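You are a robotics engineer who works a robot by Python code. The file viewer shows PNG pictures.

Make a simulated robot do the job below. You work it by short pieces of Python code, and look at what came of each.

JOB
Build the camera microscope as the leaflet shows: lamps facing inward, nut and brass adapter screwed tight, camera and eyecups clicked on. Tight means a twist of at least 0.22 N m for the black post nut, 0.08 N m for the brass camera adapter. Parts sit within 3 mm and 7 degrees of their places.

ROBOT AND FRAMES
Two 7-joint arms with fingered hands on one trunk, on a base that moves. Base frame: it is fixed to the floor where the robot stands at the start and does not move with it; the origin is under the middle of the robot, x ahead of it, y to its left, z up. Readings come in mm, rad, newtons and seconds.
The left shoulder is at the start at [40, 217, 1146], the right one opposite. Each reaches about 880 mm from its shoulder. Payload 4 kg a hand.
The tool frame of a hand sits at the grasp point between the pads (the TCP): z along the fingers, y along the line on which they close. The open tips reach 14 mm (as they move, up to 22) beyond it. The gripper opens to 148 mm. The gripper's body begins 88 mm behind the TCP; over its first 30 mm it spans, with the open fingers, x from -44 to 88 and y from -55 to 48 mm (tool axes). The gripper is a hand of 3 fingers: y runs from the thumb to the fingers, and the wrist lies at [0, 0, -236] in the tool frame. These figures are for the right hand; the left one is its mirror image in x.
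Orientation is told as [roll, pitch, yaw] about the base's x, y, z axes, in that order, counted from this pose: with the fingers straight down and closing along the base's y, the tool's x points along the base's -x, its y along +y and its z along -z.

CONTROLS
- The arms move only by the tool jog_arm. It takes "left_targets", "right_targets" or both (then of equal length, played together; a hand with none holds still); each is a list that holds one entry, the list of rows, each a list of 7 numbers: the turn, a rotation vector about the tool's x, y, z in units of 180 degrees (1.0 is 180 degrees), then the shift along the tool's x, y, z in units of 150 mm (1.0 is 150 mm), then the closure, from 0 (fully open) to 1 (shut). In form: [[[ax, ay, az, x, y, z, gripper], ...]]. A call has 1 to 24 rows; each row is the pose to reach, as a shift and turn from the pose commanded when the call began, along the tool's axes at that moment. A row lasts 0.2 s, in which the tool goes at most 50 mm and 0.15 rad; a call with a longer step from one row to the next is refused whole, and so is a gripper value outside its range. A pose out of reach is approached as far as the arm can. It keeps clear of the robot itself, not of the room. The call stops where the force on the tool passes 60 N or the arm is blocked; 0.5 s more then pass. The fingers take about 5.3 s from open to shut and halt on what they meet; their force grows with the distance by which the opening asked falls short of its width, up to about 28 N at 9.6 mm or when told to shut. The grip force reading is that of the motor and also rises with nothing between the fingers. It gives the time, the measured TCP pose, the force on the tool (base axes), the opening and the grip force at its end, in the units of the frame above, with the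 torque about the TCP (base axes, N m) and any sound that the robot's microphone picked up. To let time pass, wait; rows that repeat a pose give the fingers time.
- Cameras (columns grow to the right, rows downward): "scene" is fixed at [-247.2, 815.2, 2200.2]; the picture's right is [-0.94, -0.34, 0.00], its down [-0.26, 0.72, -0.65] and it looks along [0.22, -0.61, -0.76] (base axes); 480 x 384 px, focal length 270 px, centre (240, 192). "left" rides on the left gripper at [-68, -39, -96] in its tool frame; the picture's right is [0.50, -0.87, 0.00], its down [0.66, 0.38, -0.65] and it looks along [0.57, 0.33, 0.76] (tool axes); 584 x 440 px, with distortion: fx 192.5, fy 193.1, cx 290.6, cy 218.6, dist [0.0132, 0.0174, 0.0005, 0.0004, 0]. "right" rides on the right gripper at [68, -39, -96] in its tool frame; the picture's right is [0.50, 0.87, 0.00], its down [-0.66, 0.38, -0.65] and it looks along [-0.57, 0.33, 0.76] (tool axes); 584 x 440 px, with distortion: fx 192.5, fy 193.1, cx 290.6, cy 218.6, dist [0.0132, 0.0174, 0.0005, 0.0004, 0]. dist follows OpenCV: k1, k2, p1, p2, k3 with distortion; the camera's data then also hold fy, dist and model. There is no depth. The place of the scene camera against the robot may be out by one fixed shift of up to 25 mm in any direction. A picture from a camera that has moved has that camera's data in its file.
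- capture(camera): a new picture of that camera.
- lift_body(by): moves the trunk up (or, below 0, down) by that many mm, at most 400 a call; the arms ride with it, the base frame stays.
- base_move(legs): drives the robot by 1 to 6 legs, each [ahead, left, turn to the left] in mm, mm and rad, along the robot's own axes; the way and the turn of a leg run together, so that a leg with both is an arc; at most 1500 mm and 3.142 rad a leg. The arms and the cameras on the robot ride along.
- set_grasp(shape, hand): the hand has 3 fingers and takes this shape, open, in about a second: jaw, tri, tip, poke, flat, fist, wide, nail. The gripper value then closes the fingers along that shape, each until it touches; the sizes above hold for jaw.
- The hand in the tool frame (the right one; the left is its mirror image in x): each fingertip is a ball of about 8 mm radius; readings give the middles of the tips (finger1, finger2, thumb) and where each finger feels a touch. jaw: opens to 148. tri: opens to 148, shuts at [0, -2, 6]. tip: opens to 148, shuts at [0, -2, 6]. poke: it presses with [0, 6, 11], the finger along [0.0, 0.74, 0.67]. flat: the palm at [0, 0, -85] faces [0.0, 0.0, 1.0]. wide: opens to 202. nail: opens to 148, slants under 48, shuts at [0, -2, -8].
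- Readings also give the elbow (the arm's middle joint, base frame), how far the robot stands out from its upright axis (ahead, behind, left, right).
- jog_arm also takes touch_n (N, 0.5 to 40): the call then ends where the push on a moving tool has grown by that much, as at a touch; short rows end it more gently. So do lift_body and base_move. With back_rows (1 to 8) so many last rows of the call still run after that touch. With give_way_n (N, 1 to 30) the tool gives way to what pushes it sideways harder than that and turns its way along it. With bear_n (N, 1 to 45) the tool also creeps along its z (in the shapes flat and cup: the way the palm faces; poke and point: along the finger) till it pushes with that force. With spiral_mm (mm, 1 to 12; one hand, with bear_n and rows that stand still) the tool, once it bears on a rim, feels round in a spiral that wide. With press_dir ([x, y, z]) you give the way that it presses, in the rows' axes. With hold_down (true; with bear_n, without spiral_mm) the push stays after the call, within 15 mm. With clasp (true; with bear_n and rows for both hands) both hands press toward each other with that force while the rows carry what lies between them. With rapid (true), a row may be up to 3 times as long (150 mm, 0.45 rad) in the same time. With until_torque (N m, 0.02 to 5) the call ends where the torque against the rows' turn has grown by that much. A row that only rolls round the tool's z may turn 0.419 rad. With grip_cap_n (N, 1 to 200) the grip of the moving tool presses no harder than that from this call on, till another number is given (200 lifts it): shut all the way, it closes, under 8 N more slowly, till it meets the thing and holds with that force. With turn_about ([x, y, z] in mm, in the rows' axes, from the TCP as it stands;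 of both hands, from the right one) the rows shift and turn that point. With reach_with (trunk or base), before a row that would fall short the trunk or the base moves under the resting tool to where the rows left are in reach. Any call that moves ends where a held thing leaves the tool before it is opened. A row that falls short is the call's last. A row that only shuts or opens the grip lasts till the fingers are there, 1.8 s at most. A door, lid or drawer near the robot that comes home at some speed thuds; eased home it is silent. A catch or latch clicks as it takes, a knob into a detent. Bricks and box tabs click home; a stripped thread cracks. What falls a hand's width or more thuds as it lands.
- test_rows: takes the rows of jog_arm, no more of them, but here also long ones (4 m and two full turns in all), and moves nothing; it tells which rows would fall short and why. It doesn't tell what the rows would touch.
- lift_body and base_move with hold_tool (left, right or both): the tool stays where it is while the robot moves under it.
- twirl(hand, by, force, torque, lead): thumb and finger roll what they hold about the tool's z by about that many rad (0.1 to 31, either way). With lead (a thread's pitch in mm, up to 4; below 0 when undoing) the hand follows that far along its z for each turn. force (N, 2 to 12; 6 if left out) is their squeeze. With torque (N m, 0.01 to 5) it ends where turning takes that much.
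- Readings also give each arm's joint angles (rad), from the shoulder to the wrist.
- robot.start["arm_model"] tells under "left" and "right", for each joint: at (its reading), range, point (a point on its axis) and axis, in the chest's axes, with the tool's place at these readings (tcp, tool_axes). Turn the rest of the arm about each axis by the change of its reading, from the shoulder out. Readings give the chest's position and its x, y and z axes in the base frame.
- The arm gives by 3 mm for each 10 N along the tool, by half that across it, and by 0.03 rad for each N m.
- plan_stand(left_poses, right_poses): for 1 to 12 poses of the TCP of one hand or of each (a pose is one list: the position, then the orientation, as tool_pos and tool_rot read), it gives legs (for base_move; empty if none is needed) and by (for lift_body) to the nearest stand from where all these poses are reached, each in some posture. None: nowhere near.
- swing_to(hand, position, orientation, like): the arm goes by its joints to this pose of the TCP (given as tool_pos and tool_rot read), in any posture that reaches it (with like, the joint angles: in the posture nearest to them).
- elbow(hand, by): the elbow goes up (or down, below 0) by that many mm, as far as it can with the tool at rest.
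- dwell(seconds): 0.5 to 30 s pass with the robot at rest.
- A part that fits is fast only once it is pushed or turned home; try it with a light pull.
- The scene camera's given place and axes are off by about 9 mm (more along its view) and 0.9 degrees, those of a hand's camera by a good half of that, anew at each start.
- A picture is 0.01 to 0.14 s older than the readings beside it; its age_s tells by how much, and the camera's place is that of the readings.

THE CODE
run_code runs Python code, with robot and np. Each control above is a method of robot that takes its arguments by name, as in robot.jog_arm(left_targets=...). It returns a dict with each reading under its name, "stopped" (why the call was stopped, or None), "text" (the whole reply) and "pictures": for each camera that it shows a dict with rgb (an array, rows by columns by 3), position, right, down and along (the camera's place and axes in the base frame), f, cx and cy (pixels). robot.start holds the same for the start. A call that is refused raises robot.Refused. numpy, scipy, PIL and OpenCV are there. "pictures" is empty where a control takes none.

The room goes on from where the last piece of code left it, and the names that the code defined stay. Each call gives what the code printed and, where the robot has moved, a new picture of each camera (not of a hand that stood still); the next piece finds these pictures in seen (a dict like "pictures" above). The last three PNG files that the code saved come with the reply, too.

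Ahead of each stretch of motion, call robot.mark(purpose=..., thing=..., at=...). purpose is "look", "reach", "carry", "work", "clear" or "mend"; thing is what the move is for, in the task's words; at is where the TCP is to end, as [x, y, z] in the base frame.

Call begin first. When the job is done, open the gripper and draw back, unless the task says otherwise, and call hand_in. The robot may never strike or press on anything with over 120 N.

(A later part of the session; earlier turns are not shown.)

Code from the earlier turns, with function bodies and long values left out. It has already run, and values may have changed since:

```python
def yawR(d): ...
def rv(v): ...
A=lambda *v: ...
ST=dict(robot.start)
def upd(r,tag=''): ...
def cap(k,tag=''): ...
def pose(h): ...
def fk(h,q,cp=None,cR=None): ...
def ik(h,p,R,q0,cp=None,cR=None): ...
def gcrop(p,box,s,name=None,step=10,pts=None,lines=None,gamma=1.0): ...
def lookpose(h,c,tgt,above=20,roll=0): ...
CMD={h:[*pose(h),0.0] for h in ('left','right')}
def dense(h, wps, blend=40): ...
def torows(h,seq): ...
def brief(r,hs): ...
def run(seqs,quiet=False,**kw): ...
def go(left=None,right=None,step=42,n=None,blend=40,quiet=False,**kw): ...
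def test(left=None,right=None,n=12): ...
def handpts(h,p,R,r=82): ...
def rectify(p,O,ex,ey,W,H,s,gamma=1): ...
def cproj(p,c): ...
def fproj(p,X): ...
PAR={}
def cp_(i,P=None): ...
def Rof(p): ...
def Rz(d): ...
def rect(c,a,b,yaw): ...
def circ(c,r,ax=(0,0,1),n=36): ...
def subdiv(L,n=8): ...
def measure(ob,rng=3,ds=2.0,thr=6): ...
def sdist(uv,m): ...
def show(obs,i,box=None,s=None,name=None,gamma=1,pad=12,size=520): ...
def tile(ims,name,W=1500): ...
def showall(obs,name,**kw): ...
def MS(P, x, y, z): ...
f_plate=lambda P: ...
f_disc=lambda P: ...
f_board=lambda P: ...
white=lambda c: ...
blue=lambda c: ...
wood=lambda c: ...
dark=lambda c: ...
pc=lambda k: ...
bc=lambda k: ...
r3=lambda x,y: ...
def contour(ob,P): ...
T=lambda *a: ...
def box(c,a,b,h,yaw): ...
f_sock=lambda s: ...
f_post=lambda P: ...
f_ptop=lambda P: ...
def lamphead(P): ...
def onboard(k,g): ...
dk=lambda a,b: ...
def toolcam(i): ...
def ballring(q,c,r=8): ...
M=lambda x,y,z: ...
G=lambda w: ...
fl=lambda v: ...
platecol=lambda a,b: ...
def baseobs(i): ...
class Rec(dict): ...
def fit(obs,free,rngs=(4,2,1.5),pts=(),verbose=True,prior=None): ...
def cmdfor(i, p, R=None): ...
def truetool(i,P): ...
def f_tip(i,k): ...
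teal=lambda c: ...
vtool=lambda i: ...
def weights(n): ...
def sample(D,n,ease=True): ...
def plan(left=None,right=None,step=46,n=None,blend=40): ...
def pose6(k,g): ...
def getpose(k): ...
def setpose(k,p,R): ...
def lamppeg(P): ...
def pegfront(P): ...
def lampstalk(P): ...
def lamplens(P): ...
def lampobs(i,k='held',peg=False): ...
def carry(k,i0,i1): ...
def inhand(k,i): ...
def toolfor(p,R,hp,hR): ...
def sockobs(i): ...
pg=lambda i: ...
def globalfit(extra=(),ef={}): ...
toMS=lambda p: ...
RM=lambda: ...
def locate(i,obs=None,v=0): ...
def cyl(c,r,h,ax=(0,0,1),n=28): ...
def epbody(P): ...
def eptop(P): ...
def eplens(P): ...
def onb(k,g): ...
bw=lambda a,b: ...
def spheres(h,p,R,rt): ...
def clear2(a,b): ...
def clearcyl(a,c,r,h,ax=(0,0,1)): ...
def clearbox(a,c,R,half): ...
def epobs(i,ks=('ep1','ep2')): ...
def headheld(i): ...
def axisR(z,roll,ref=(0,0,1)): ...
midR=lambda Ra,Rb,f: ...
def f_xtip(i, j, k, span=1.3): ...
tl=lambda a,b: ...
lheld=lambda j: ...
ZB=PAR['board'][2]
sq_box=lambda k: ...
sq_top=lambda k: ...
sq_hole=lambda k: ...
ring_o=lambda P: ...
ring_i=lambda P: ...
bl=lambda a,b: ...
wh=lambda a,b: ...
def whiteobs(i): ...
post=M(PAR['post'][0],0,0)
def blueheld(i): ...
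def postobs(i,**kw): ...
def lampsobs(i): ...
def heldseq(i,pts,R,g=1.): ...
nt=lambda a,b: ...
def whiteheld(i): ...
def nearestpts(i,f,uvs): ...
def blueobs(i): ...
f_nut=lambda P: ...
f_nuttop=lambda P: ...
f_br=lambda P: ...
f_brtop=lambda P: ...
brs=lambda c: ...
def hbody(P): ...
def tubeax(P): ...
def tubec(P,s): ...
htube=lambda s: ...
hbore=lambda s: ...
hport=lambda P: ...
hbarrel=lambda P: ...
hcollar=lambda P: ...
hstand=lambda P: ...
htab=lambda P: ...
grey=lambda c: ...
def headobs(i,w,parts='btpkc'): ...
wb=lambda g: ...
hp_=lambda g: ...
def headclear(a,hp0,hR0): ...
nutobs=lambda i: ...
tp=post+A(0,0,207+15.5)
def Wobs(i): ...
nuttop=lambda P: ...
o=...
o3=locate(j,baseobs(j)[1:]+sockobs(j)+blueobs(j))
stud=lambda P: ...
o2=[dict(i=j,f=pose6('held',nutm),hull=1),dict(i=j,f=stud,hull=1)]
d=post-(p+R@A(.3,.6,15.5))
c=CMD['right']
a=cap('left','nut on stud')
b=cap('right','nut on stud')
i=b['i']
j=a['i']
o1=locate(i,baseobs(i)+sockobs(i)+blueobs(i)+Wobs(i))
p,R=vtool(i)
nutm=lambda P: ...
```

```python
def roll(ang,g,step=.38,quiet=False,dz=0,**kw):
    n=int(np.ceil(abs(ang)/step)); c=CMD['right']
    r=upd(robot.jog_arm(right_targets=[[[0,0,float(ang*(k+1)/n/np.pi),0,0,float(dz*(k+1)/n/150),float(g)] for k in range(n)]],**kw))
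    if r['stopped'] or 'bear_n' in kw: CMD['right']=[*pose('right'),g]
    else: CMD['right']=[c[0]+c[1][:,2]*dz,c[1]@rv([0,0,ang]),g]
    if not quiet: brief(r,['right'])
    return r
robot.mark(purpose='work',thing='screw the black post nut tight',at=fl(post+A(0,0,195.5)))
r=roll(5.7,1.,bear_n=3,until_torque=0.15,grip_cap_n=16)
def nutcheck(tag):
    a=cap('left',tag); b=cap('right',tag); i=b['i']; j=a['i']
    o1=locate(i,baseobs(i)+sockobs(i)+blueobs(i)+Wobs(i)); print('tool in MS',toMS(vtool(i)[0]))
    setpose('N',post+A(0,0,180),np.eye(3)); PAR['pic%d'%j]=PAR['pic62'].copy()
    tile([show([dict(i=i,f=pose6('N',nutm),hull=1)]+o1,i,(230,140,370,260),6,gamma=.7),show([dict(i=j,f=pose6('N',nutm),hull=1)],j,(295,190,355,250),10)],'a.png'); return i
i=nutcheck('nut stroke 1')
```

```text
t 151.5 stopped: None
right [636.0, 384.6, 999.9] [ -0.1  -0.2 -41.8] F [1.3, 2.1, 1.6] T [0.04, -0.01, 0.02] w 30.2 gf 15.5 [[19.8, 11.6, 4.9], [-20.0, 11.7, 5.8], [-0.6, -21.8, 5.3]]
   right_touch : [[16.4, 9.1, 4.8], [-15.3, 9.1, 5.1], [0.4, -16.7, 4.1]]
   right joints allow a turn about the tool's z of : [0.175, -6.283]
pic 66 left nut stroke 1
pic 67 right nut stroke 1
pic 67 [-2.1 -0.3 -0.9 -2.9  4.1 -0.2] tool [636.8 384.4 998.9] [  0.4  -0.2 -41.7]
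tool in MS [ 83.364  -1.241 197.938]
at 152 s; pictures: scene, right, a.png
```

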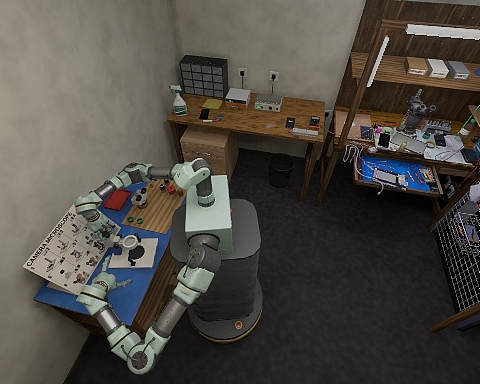

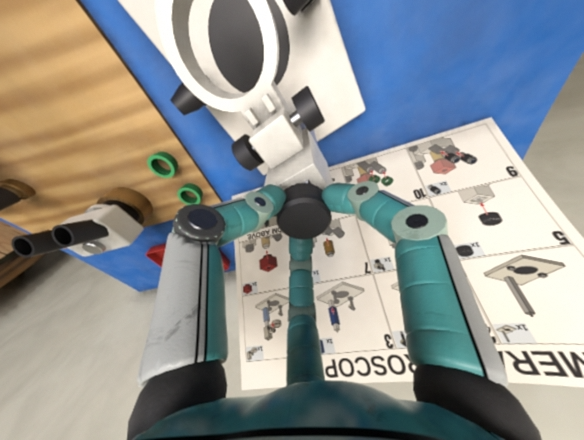

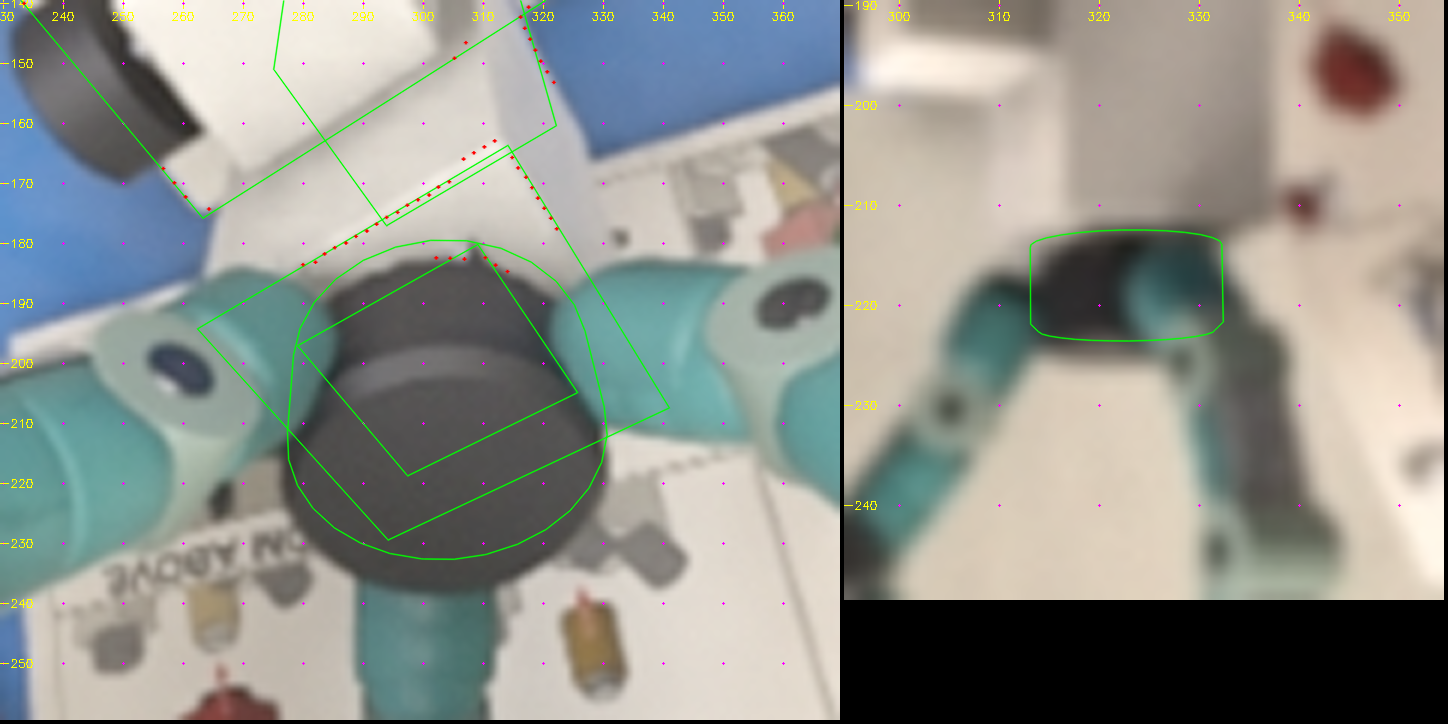

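```python
def restroke(ang,gopen,cap_n,shift=(0,0,0),**kw):
    c=CMD['right']; run({'right':[(c[0]+A(shift),c[1],G(gopen))]},quiet=True)
    roll(-ang,G(gopen),step=.41,quiet=True)
    c=CMD['right']; r=run({'right':[(c[0],c[1],1.)]},grip_cap_n=cap_n)
    assert len(ST['right_touch'])==3
    return roll(ang,1.,**kw)
r=restroke(6.0,46,18,shift=(.4,.8,.5),bear_n=3,until_torque=0.15)
i=nutcheck('nut stroke 2')
```

```text
t 158.2 stopped: None
right [638.5, 385.3, 997.8] [ -0.2  -0.4 -57.8] F [1.4, 0.7, 0.9] T [0.02, 0.01, 0.02] w 33.1 gf 12.2 [[21.2, 11.0, 5.0], [-21.4, 11.3, 6.1], [-0.3, -23.0, 5.0]]
   left_mean force : [-0.03, 0.05, 0.07]
   right_mean force : [0.38, -0.17, 0.34]
   right_touch : [[15.1, 10.6, 4.8], [-16.2, 10.0, 5.6], [0.5, -16.6, 5.3]]
   right joints allow a turn about the tool's z of : [6.109, -0.175]
t 162.5 stopped: None
right [637.2, 384.0, 995.1] [  0.1  -0.2 -41.9] F [2.0, -3.0, 3.5] T [-0.02, -0.09, 0.05] w 32.4 gf 17.5 [[20.1, 12.4, 4.8], [-19.7, 11.9, 5.8], [-0.4, -21.7, 5.1]]
   right_touch : [[15.1, 10.4, 4.9], [-15.9, 8.7, 6.2], [0.7, -16.9, 5.4]]
   right joints allow a turn about the tool's z of : [0.175, -6.283]
pic 68 left nut stroke 2
pic 69 right nut stroke 2
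pic 69 [-2.9 -0.  -0.6 -0.   2.3 -0.7] tool [637.  384.7 995.3] [  0.3  -0.2 -42. ]
tool in MS [ 83.732  -1.03  194.377]
at 162 s; pictures: scene, right, a.png
```

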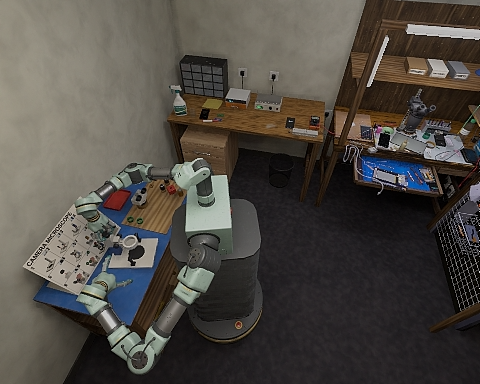

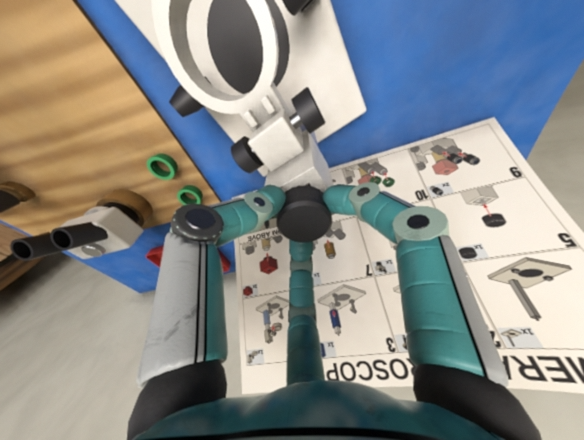

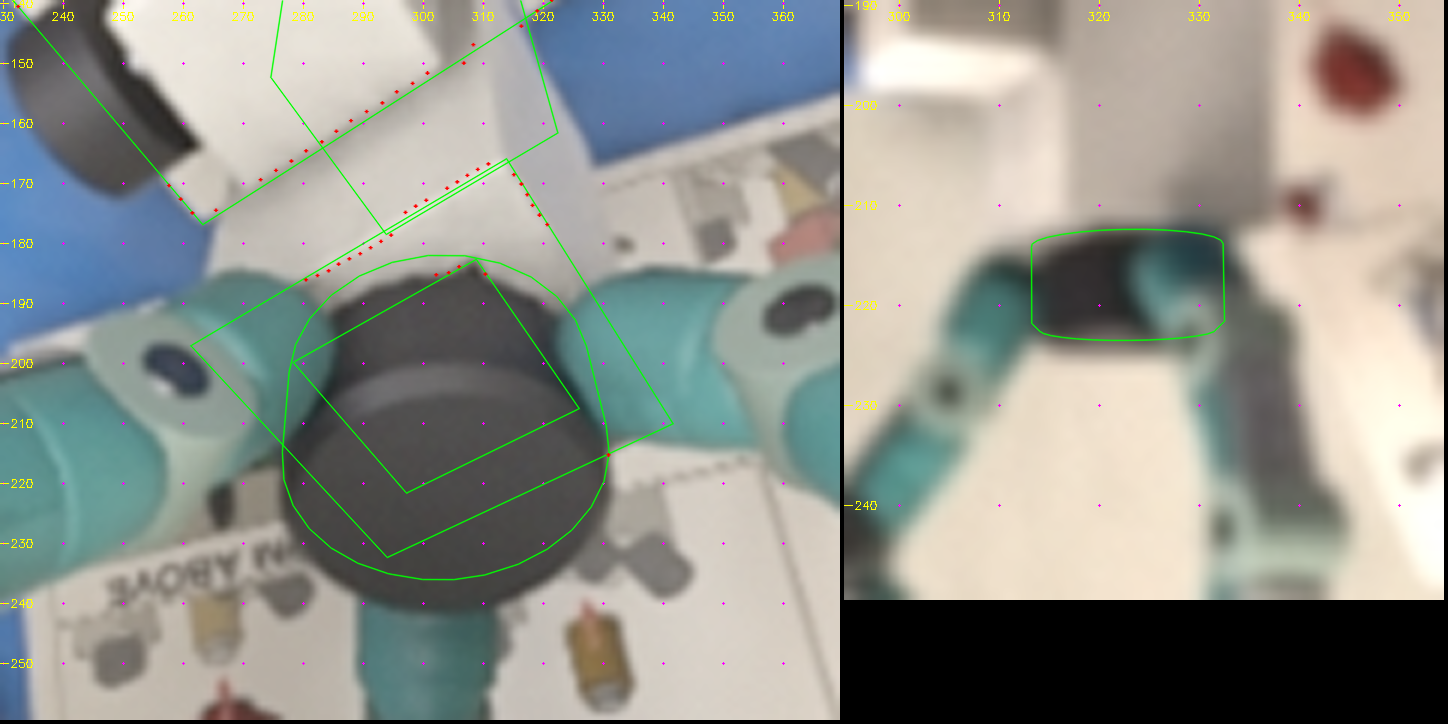

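```python
r=restroke(6.0,46,22,shift=(.4,.2,4),until_torque=0.12)
i=nutcheck('nut stroke 3')
```

```text
t 169.4 stopped: None
right [638.1, 386.0, 996.2] [  0.   -0.2 -57.8] F [1.5, 0.7, 0.2] T [0.0, -0.04, 0.0] w 33.4 gf 21.5 [[18.9, 10.4, 5.0], [-20.2, 11.2, 5.3], [-0.4, -22.4, 5.3]]
   left_mean force : [-0.04, 0.09, 0.09]
   right_mean force : [0.2, 0.26, 0.14]
   right_touch : [[15.5, 8.2, 4.9], [-15.8, 9.7, 5.1], [-0.8, -17.3, 3.9]]
   right joints allow a turn about the tool's z of : [6.109, -0.175]
t 173.1 stopped: None
right [638.5, 385.8, 996.5] [  0.   -0.1 -41.5] F [1.6, 0.9, -0.5] T [0.06, -0.01, 0.05] w 32.0 gf 21.2 [[19.1, 11.6, 5.7], [-20.4, 10.3, 5.2], [-0.1, -23.2, 4.6]]
   right_touch : [[15.2, 8.4, 6.4], [-16.1, 8.1, 5.1], [-0.2, -17.9, 5.0]]
   right joints allow a turn about the tool's z of : [0.175, -6.283]
pic 70 left nut stroke 3
pic 71 right nut stroke 3
pic 71 [-2.4 -0.5 -0.5 -2.3  3.6  1.1] tool [637.1 385.9 995.7] [  0.3  -0.2 -41.4]
tool in MS [ 84.244  -0.021 194.748]
at 173 s; pictures: scene, a.png
```

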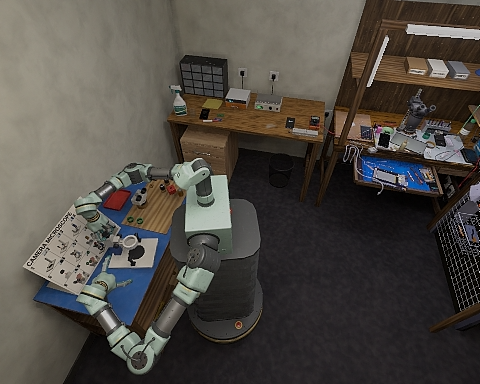

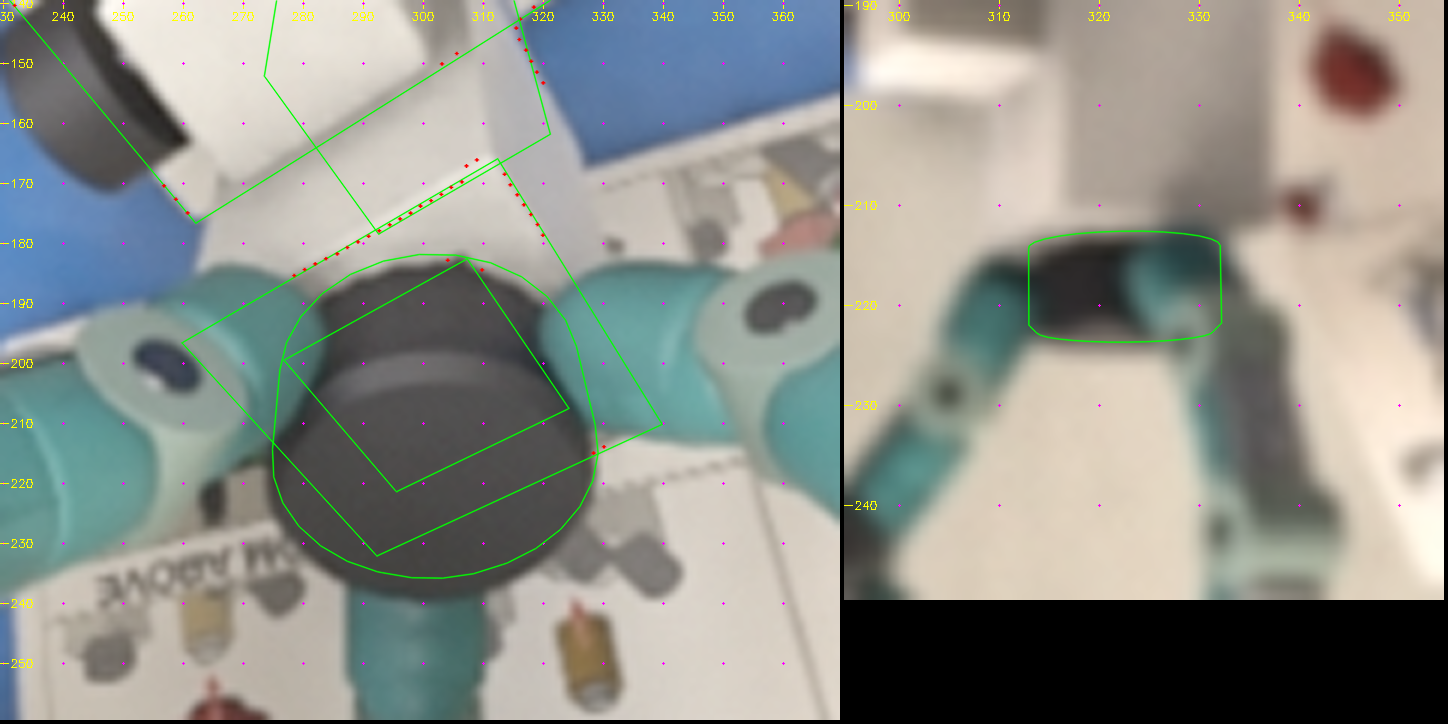

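```python
r=restroke(6.0,46,24,shift=(0,0,.6),until_torque=0.12,step=.26)
i=nutcheck('nut stroke 4')
```

```text
t 179.2 stopped: None
right [637.7, 385.2, 997.2] [  0.   -0.1 -57.8] F [-1.5, -1.0, -0.2] T [-0.05, 0.0, 0.0] w 30.4 gf 16.9 [[20.1, 11.4, 7.1], [-20.2, 12.8, 6.1], [0.7, -22.1, 5.7]]
   left_mean force : [0.07, -0.16, 0.08]
   right_mean force : [-0.65, -0.21, 0.13]
   right_touch : [[16.3, 8.6, 5.2], [-15.9, 8.9, 6.0], [-0.3, -16.5, 6.4]]
   right joints allow a turn about the tool's z of : [6.109, -0.175]
t 184.6 stopped: None
right [636.1, 384.6, 996.0] [ -0.3  -0.1 -41.8] F [-2.0, -1.3, 0.5] T [-0.02, -0.03, 0.03] w 30.6 gf 23.7 [[19.8, 10.6, 5.7], [-20.1, 12.8, 4.8], [-0.1, -20.2, 5.0]]
   right_touch : [[16.4, 8.8, 4.2], [-15.9, 11.1, 5.4], [-1.3, -15.8, 5.2]]
   right joints allow a turn about the tool's z of : [0.175, -6.283]
pic 72 left nut stroke 4
pic 73 right nut stroke 4
pic 73 [-2.3  0.4 -0.5 -2.3  4.2  0.9] tool [635.9 384.3 996.2] [ -0.1  -0.1 -41.7]
tool in MS [ 82.521  -0.996 195.22 ]
at 185 s; pictures: scene, a.png
```

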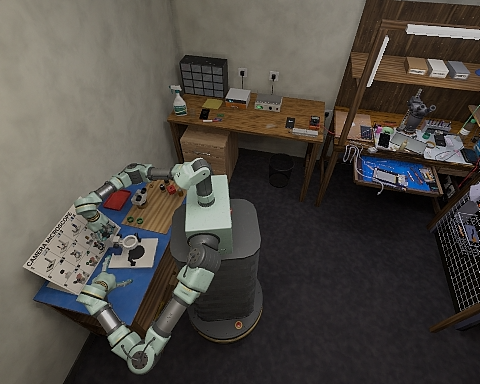

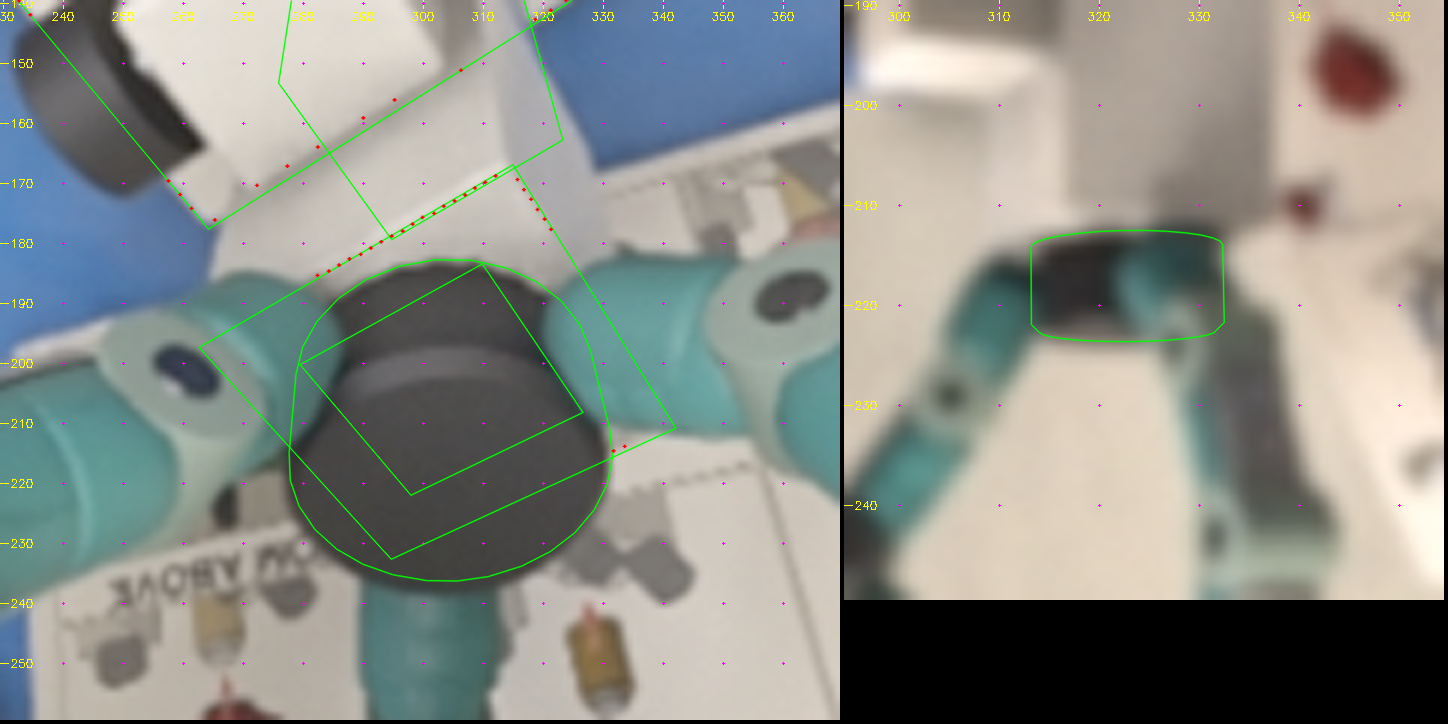

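```python
r=restroke(6.0,46,24,shift=(.7,.5,.2),until_torque=0.12,step=.26)
i=nutcheck('nut stroke 5')
```

```text
t 191.8 stopped: None
right [638.5, 386.3, 996.7] [  0.   -0.1 -57.6] F [-0.3, -0.3, -2.0] T [0.0, 0.01, -0.01] w 30.1 gf 16.1 [[18.8, 11.4, 5.2], [-19.1, 11.3, 6.1], [-0.5, -22.8, 5.5]]
   left_mean force : [-0.06, -0.16, 0.08]
   right_mean force : [0.08, -0.34, -0.06]
   right_touch : [[15.2, 9.3, 5.5], [-15.4, 9.8, 5.2], [0.3, -17.5, 5.2]]
   right joints allow a turn about the tool's z of : [6.109, -0.175]
t 194.9 stopped: stopped in row 13 (right hand): the torque grew by the amount asked; the commanded pose is now the measured one
right [637.8, 384.0, 995.6] [  0.3   0.1 137.1] F [0.2, -1.8, 0.3] T [0.02, -0.01, 0.01] w 30.3 gf 24.3 [[18.8, 11.4, 5.2], [-18.5, 10.9, 4.8], [-0.2, -21.8, 4.7]]
   right_touch : [[14.7, 9.4, 4.9], [-14.9, 8.9, 4.9], [-0.2, -17.0, 4.2]]
   right joints allow a turn about the tool's z of : [3.316, -3.142]
   stopped in row 13 (right hand) : the torque grew by the amount asked; the commanded pose is now the measured one
pic 74 left nut stroke 5
pic 75 right nut stroke 5
pic 75 [ 1.4  0.9 -0.3  0.2 -1.8  0.6] tool [637.2 386.3 995.9] [  0.2   0.1 137. ]
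tool in MS [ 84.447   0.326 194.938]
at 195 s; pictures: scene, right, a.png
```

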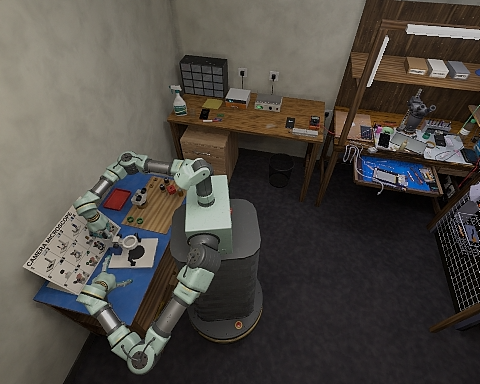

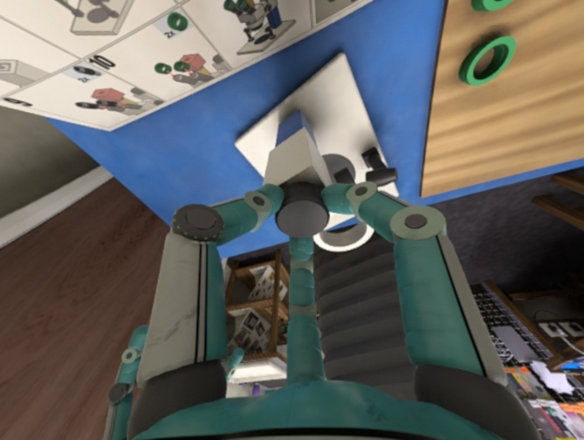

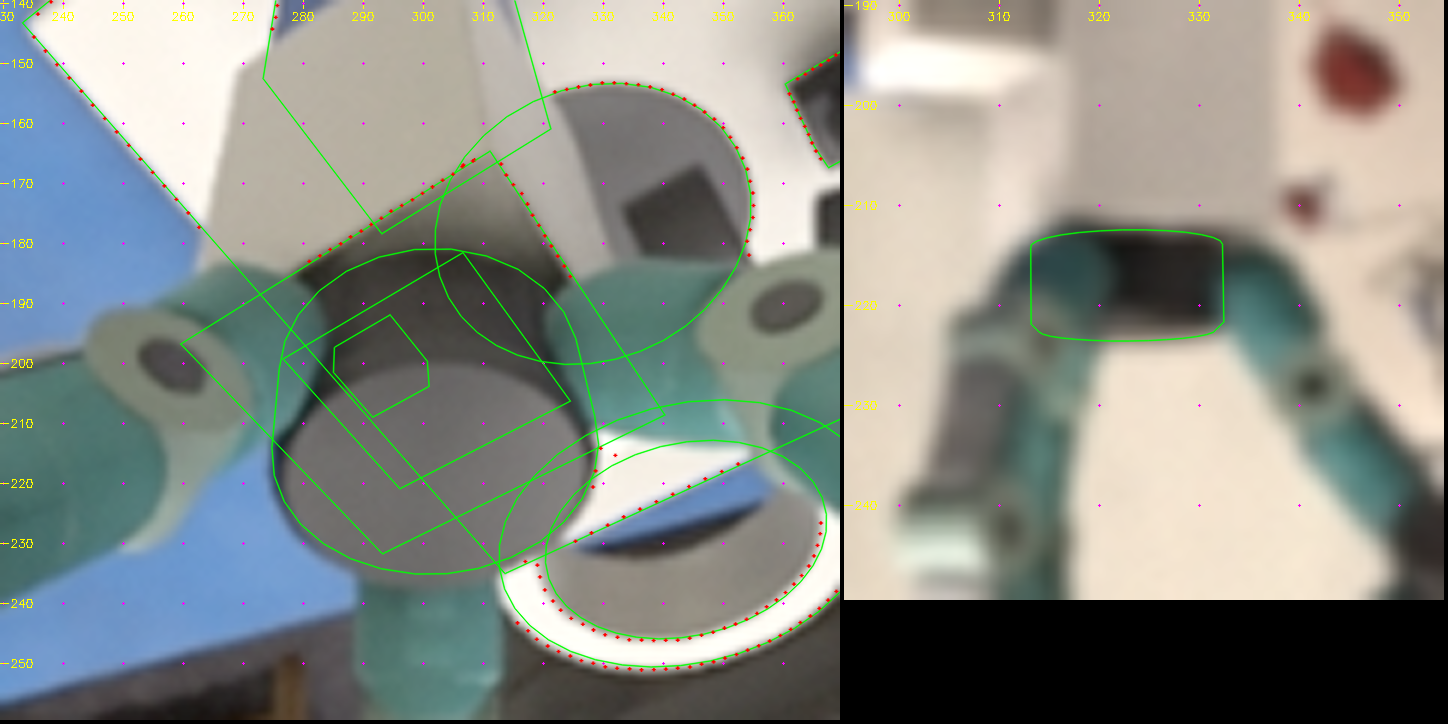

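```python
def tighten(target,first=.15,inc=.1,nmax=12,guard=.45):
    tot=0
    for k in range(nmax):
        a=first if k==0 else inc; r=roll(a,1.,step=.06,quiet=True,until_torque=guard); tot+=a
        print(round(tot,2),np.degrees(r['right_tool_rot'][2]).round(1),r['right_torque'],r['right_ft_force'],r['right_finger_force'],r['right_fingertips'],r['stopped'],{k:v for k,v in r.items() if 'sound' in k or 'heard' in k})
        if r['right_torque'][2]>=target or r['stopped']: break
    return r
r=tighten(.32)
i=nutcheck('nut tight')
```

```text
0.15 129.7 [0.05, 0.01, 0.28] [0.6, -1.6, 0.3] 23.7 [[20.2, 9.7, 5.9], [-17.8, 12.4, 5.4], [-0.2, -21.8, 4.7]] None {}
0.25 123.9 [0.0, -0.04, 0.36] [1.9, -1.0, -0.4] 24.2 [[20.2, 9.7, 5.9], [-17.8, 12.4, 5.4], [-0.2, -21.8, 4.7]] None {}
pic 76 left nut tight
pic 77 right nut tight
pic 77 [ 2.3  0.9  0.5 -0.8 -0.8 -0.9] tool [636.8 386.2 994.4] [  0.4  -0.1 124. ]
tool in MS [ 84.032   0.414 193.42 ]
at 198 s; pictures: scene, right, a.png
```

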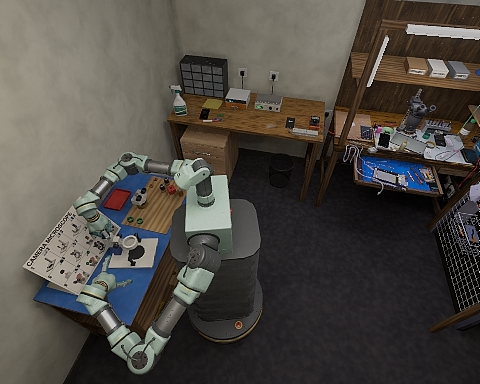

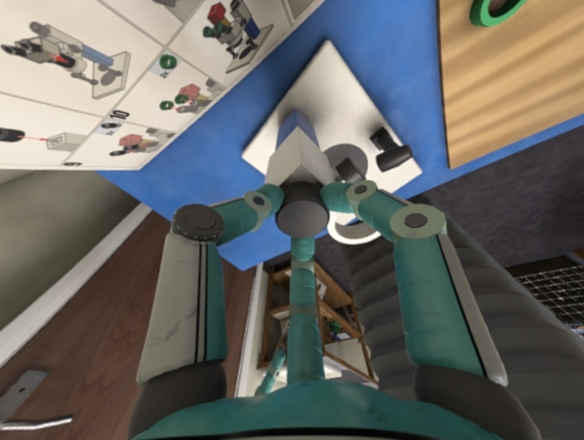

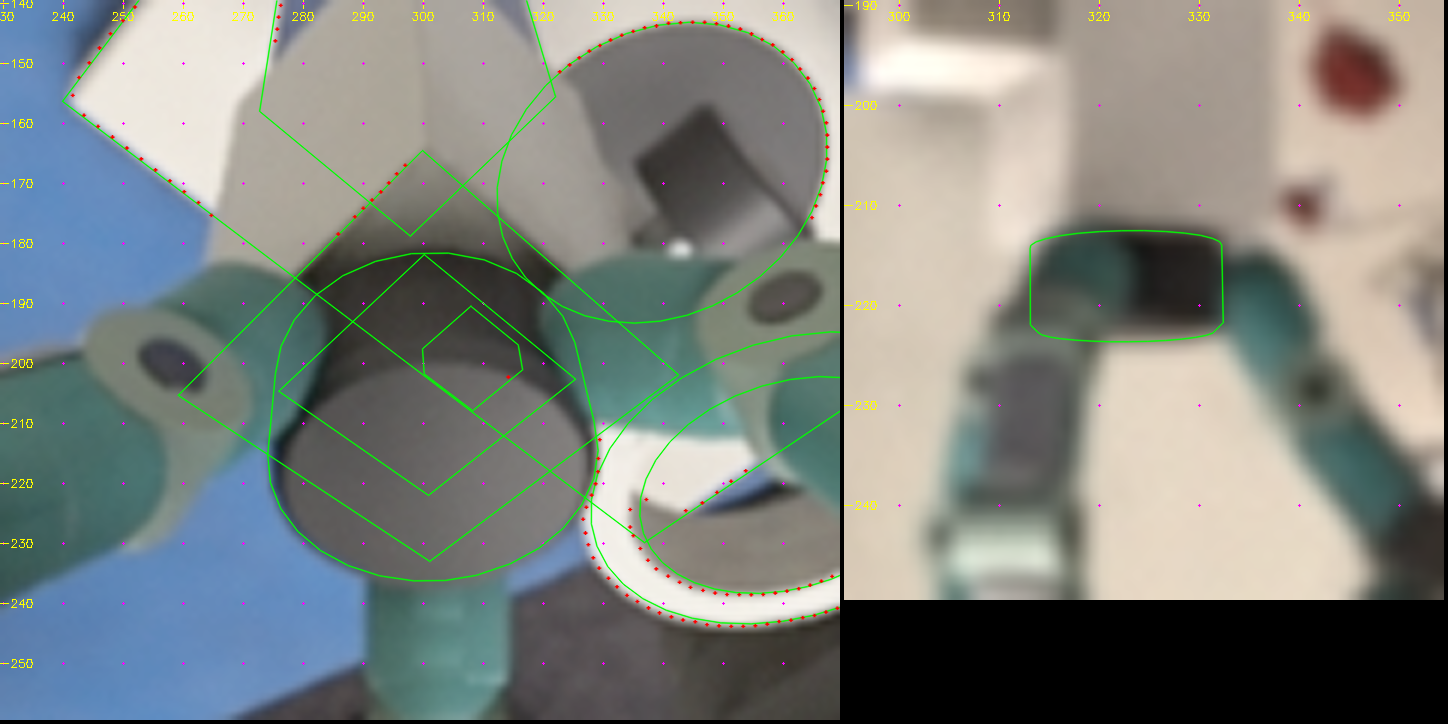

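```python
H0=(A(*PAR['head'][:2],ZB),Rz(PAR['head'][2])); gR=yawR(156.6); gp=H0[0]+H0[1]@A(7,0,81+5.5)
print(headclear(spheres('right',gp,gR,57),*H0),headclear(spheres('right',gp+A(0,0,30),gR,57),*H0))
c=CMD['right']; robot.mark(purpose='clear',thing='black post nut',at=fl(c[0]+A(0,0,40)))
r=go(right=[(None,None,G(50))],n=1,quiet=True)
robot.mark(purpose='reach',thing='microscope head',at=fl(gp))
r=go(right=[(c[0]+A(0,0,50),None,G(70)),(gp+A(0,10,130),gR,G(98)),(gp+A(0,-2,65),gR)],blend=25)
a=cap('left','nut done'); b=cap('right','above head'); i=b['i']; j=a['i']
o1=locate(i,[baseobs(i)[2]]+epobs(i)+headobs(i,wb,'btp'))
tile([show(o1+headobs(i,wb,'kcsT'),i,(200,80,400,270),5,gamma=.7)],'a.png')
```

```text
[(3.6, 'th4'), (10.9, 'f28'), (10.9, 'f28')] [(8.8, 'f10'), (11.2, 'f23'), (11.2, 'f23')]
t 203.4 stopped: None
right [728.5, 48.2, 938.8] [  0.2   0.1 157.1] F [-0.5, 0.3, -0.2] T [0.02, -0.01, 0.02] w 96.2 gf 0.1 [[49.3, 27.8, 5.6], [-49.3, 28.5, 6.5], [0.6, -57.5, 6.6]]
   right joints allow a turn about the tool's z of : [3.84, -2.269]
pic 78 left nut done
pic 79 right above head
pic 79 [-0.9 -0.5  0.1 -1.4 -0.1  1.1] tool [729.1  50.5 938.5] [  0.2  -0.  157.1]
at 203 s; pictures: scene, right, a.png
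```

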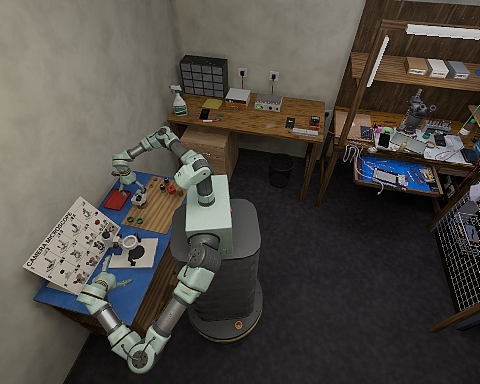

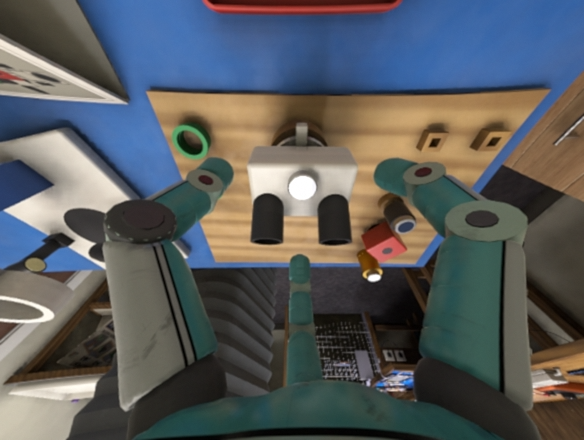

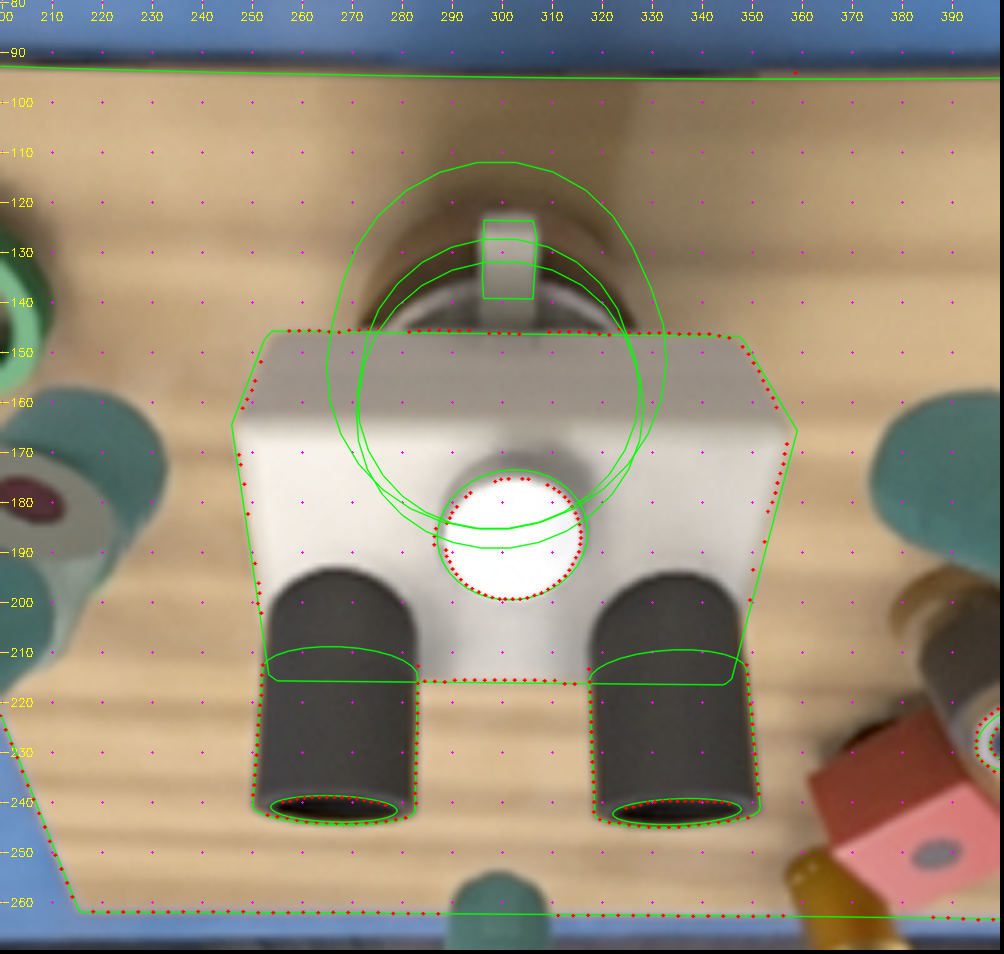

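```python
pc_,Rc_=cmdfor(i,gp,gR); c=CMD['right']
r=run({'right':[(A(*pc_[:2],c[0][2]+(pc_[2]-c[0][2])*f),Rc_,G(99)) for f in (.15,.45,.75,.93,1)]},quiet=True)
r=go(right=[(None,None,1.0)],n=1,grip_cap_n=24)
b=cap('right','head gripped'); i=b['i']; o1=locate(i,[baseobs(i)[2]]+epobs(i))
setpose('held',*H0); wh_=lambda g:pose6('held',g); o=headobs(i,wh_,'btp'); fit(o,{'held':[3,3,2,4,4,4]},rngs=(6,4,2,1.5)); inhand('held',i); im=show(o+headobs(i,wh_,'cT'),i,(190,130,410,340),3,gamma=.7)
if len(ST['right_touch'])>=3:
    c=CMD['right']; robot.mark(purpose='carry',thing='microscope head into the ring',at=fl(M(-8,0,168)))
    r=run({'right':[(c[0]+A(0,0,z),c[1],1.) for z in (3,8,13,13)]})
    i0=i; b=cap('right','head lifted'); i=b['i']; o1=locate(i,[baseobs(i)[2]]+epobs(i)); carry('held',i0,i)
    o=headobs(i,wh_,'btp'); fit(o,{'held':[3,3,3,4,4,4]},rngs=(6,4,2,1.5)); hp,hR=inhand('held',i)
    tile([im,show(o+headobs(i,wh_,'cT'),i,(190,130,410,340),3,gamma=.7)],'a.png')
```

```text
t 207.1 stopped: None
right [728.7, 45.9, 875.8] [ -0.6   0.1 156.5] F [3.0, -0.4, 1.1] T [-0.04, -0.07, 0.06] w 61.5 gf 24.3 [[26.6, 8.2, 3.3], [-43.1, 26.3, 5.7], [0.0, -32.7, 4.3]]
   left_mean force : [-0.22, 0.24, 0.05]
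   right_mean force : [0.75, 0.29, -0.06]
   right_touch : [[21.9, 11.0, 3.0], [-38.1, 24.0, 6.5], [-3.9, -30.0, 4.6]]
   right joints allow a turn about the tool's z of : [3.84, -2.269]
pic 80 right head gripped
pic 80 [-1.6  0.8  0.4  0.3 -1.1 -0.8] tool [727.2  48.5 875.7] [ -0.6   0.  156.6]
held [725.8  43.5 792.3  -3.8  -4.1   8.9] sd [0.4 0.4 0.2 0.2 0.2 0.2]
rms [(80, 27, 0.63), (80, 21, 0.75), (80, 16, 0.28), (80, 16, 0.17), (80, 48, 0.56)]
held world [725.754  43.474 792.343] [-4.096 -3.802 15.629] axis [-0.083  0.051  0.995] in tool [ 0.591  6.133 83.261] [-0.096 -0.025 -0.995]
t 209.4 stopped: None
right [727.8, 45.5, 889.8] [ -0.4   0.3 156.6] F [2.8, -1.0, -6.1] T [-0.06, -0.36, 0.03] w 60.0 gf 24.3 [[20.6, 4.1, 1.1], [-46.1, 25.0, 7.0], [-0.4, -28.2, 2.4]]
   right_touch : [[15.8, 6.1, 3.5], [-42.0, 23.0, 6.3], [-4.0, -26.9, 4.5]]
   right joints allow a turn about the tool's z of : [3.84, -2.269]
pic 81 right head lifted
pic 81 [-0.2  0.9 -0.2  0.1 -0.5  0.2] tool [727.3  47.  888.9] [ -0.5   0.3 156.7]
held [722.7  41.1 804.7  -1.5   3.2   2.1] sd [0.4 0.3 0.1 0.2 0.2 0.2]
rms [(81, 27, 0.32), (81, 18, 0.48), (81, 4, 1.01), (81, 18, 0.16), (81, 19, 0.51)]
held world [722.725  41.139 804.695] [-6.003 -0.516 17.657] axis [-0.04   0.097  0.994] in tool [-2.387  7.882 84.135] [-0.07  -0.081 -0.994]
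at 209 s; pictures: scene, right, a.png
```

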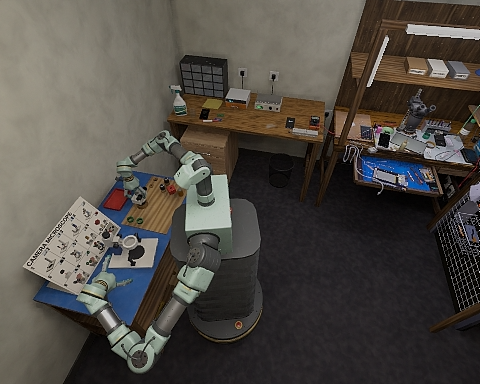

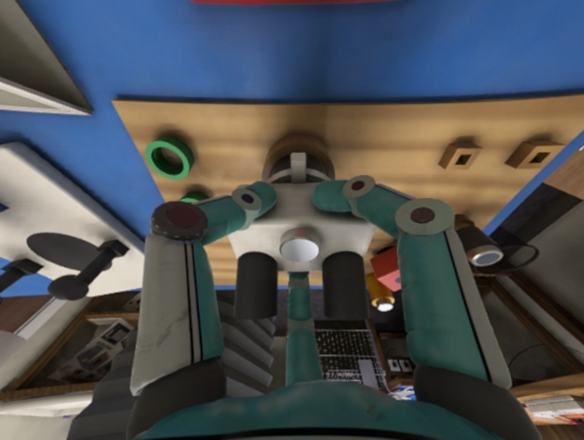

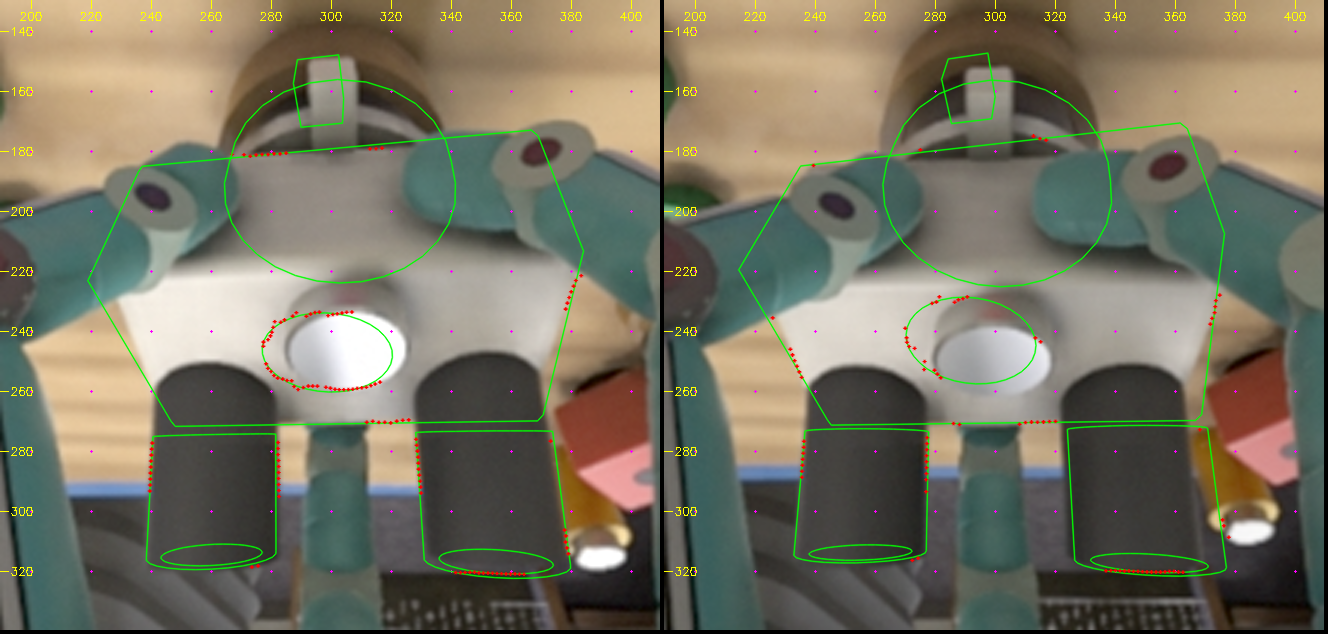

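```python
r=upd(robot.dwell(seconds=1.0)); brief(r,['right'])
i0=i; b=cap('right','head lifted'); i=b['i']; PAR['pic%d'%i]=PAR['pic%d'%i0].copy(); s=cap('left','head lifted')
setpose('held',H0[0]+A(-2,0,13),H0[1]@rv([0,-.04,0]))
def headheld(i): 
    o=[dict(i=i,f=wh_(hbody),hull=1,col=lambda a,b:not teal(a) and not teal(b) and a.min()>85 and a[0]-a[2]<42 and (b[0]-b[2]>48 or b.max()<80),thr=4),dict(i=i,f=wh_(lambda P:circ((P['port'][0],0,P['port'][2]),P['port'][1]-.9)),col=lambda a,b:a.min()>170 and a.sum()>b.sum()+25,ds=1.5)]
    return o+headobs(i,wh_,'t')
o=headheld(i); fit(o,{'held':[4,3,3,3,4,3]},rngs=(5,4,3,2,1.5)); hp,hR=inhand('held',i)
tile([show(o+headobs(i,wh_,'cT'),i,(190,130,410,340),4,gamma=.7),gcrop(s,(245,175,300,230),10)],'a.png')
```

```text
t 210.4 stopped: None
right [727.9, 45.5, 889.8] [ -0.5   0.7 156.8] F [2.1, 0.2, -7.1] T [-0.02, -0.31, -0.01] w 60.0 gf 24.1 [[19.8, 4.6, 1.1], [-47.2, 25.4, 7.3], [-0.4, -28.2, 2.4]]
   left_mean force : [-0.15, -0.07, -0.1]
   right_mean force : [3.82, -1.17, -6.55]
   right_touch : [[16.1, 7.3, 3.2], [-42.9, 23.8, 7.3], [-4.3, -24.9, 3.4]]
pic 82 right head lifted
pic 83 left head lifted
held [711.6  46.  800.8  -0.6   0.6  -0.2] sd [0.5 0.2 0.1 0.1 0.2 0.2]
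rms [(82, 31, 0.22), (82, 29, 0.18), (82, 19, 0.11), (82, 1, 0.21), (82, 9, 0.43), (82, 20, 0.18)]
held world [711.633  45.971 800.83 ] [-0.58  -1.659  6.393] axis [-0.03   0.007  1.   ] in tool [-15.213   8.159  87.498] [-0.022 -0.002 -1.   ]
at 210 s; pictures: scene, a.png
```

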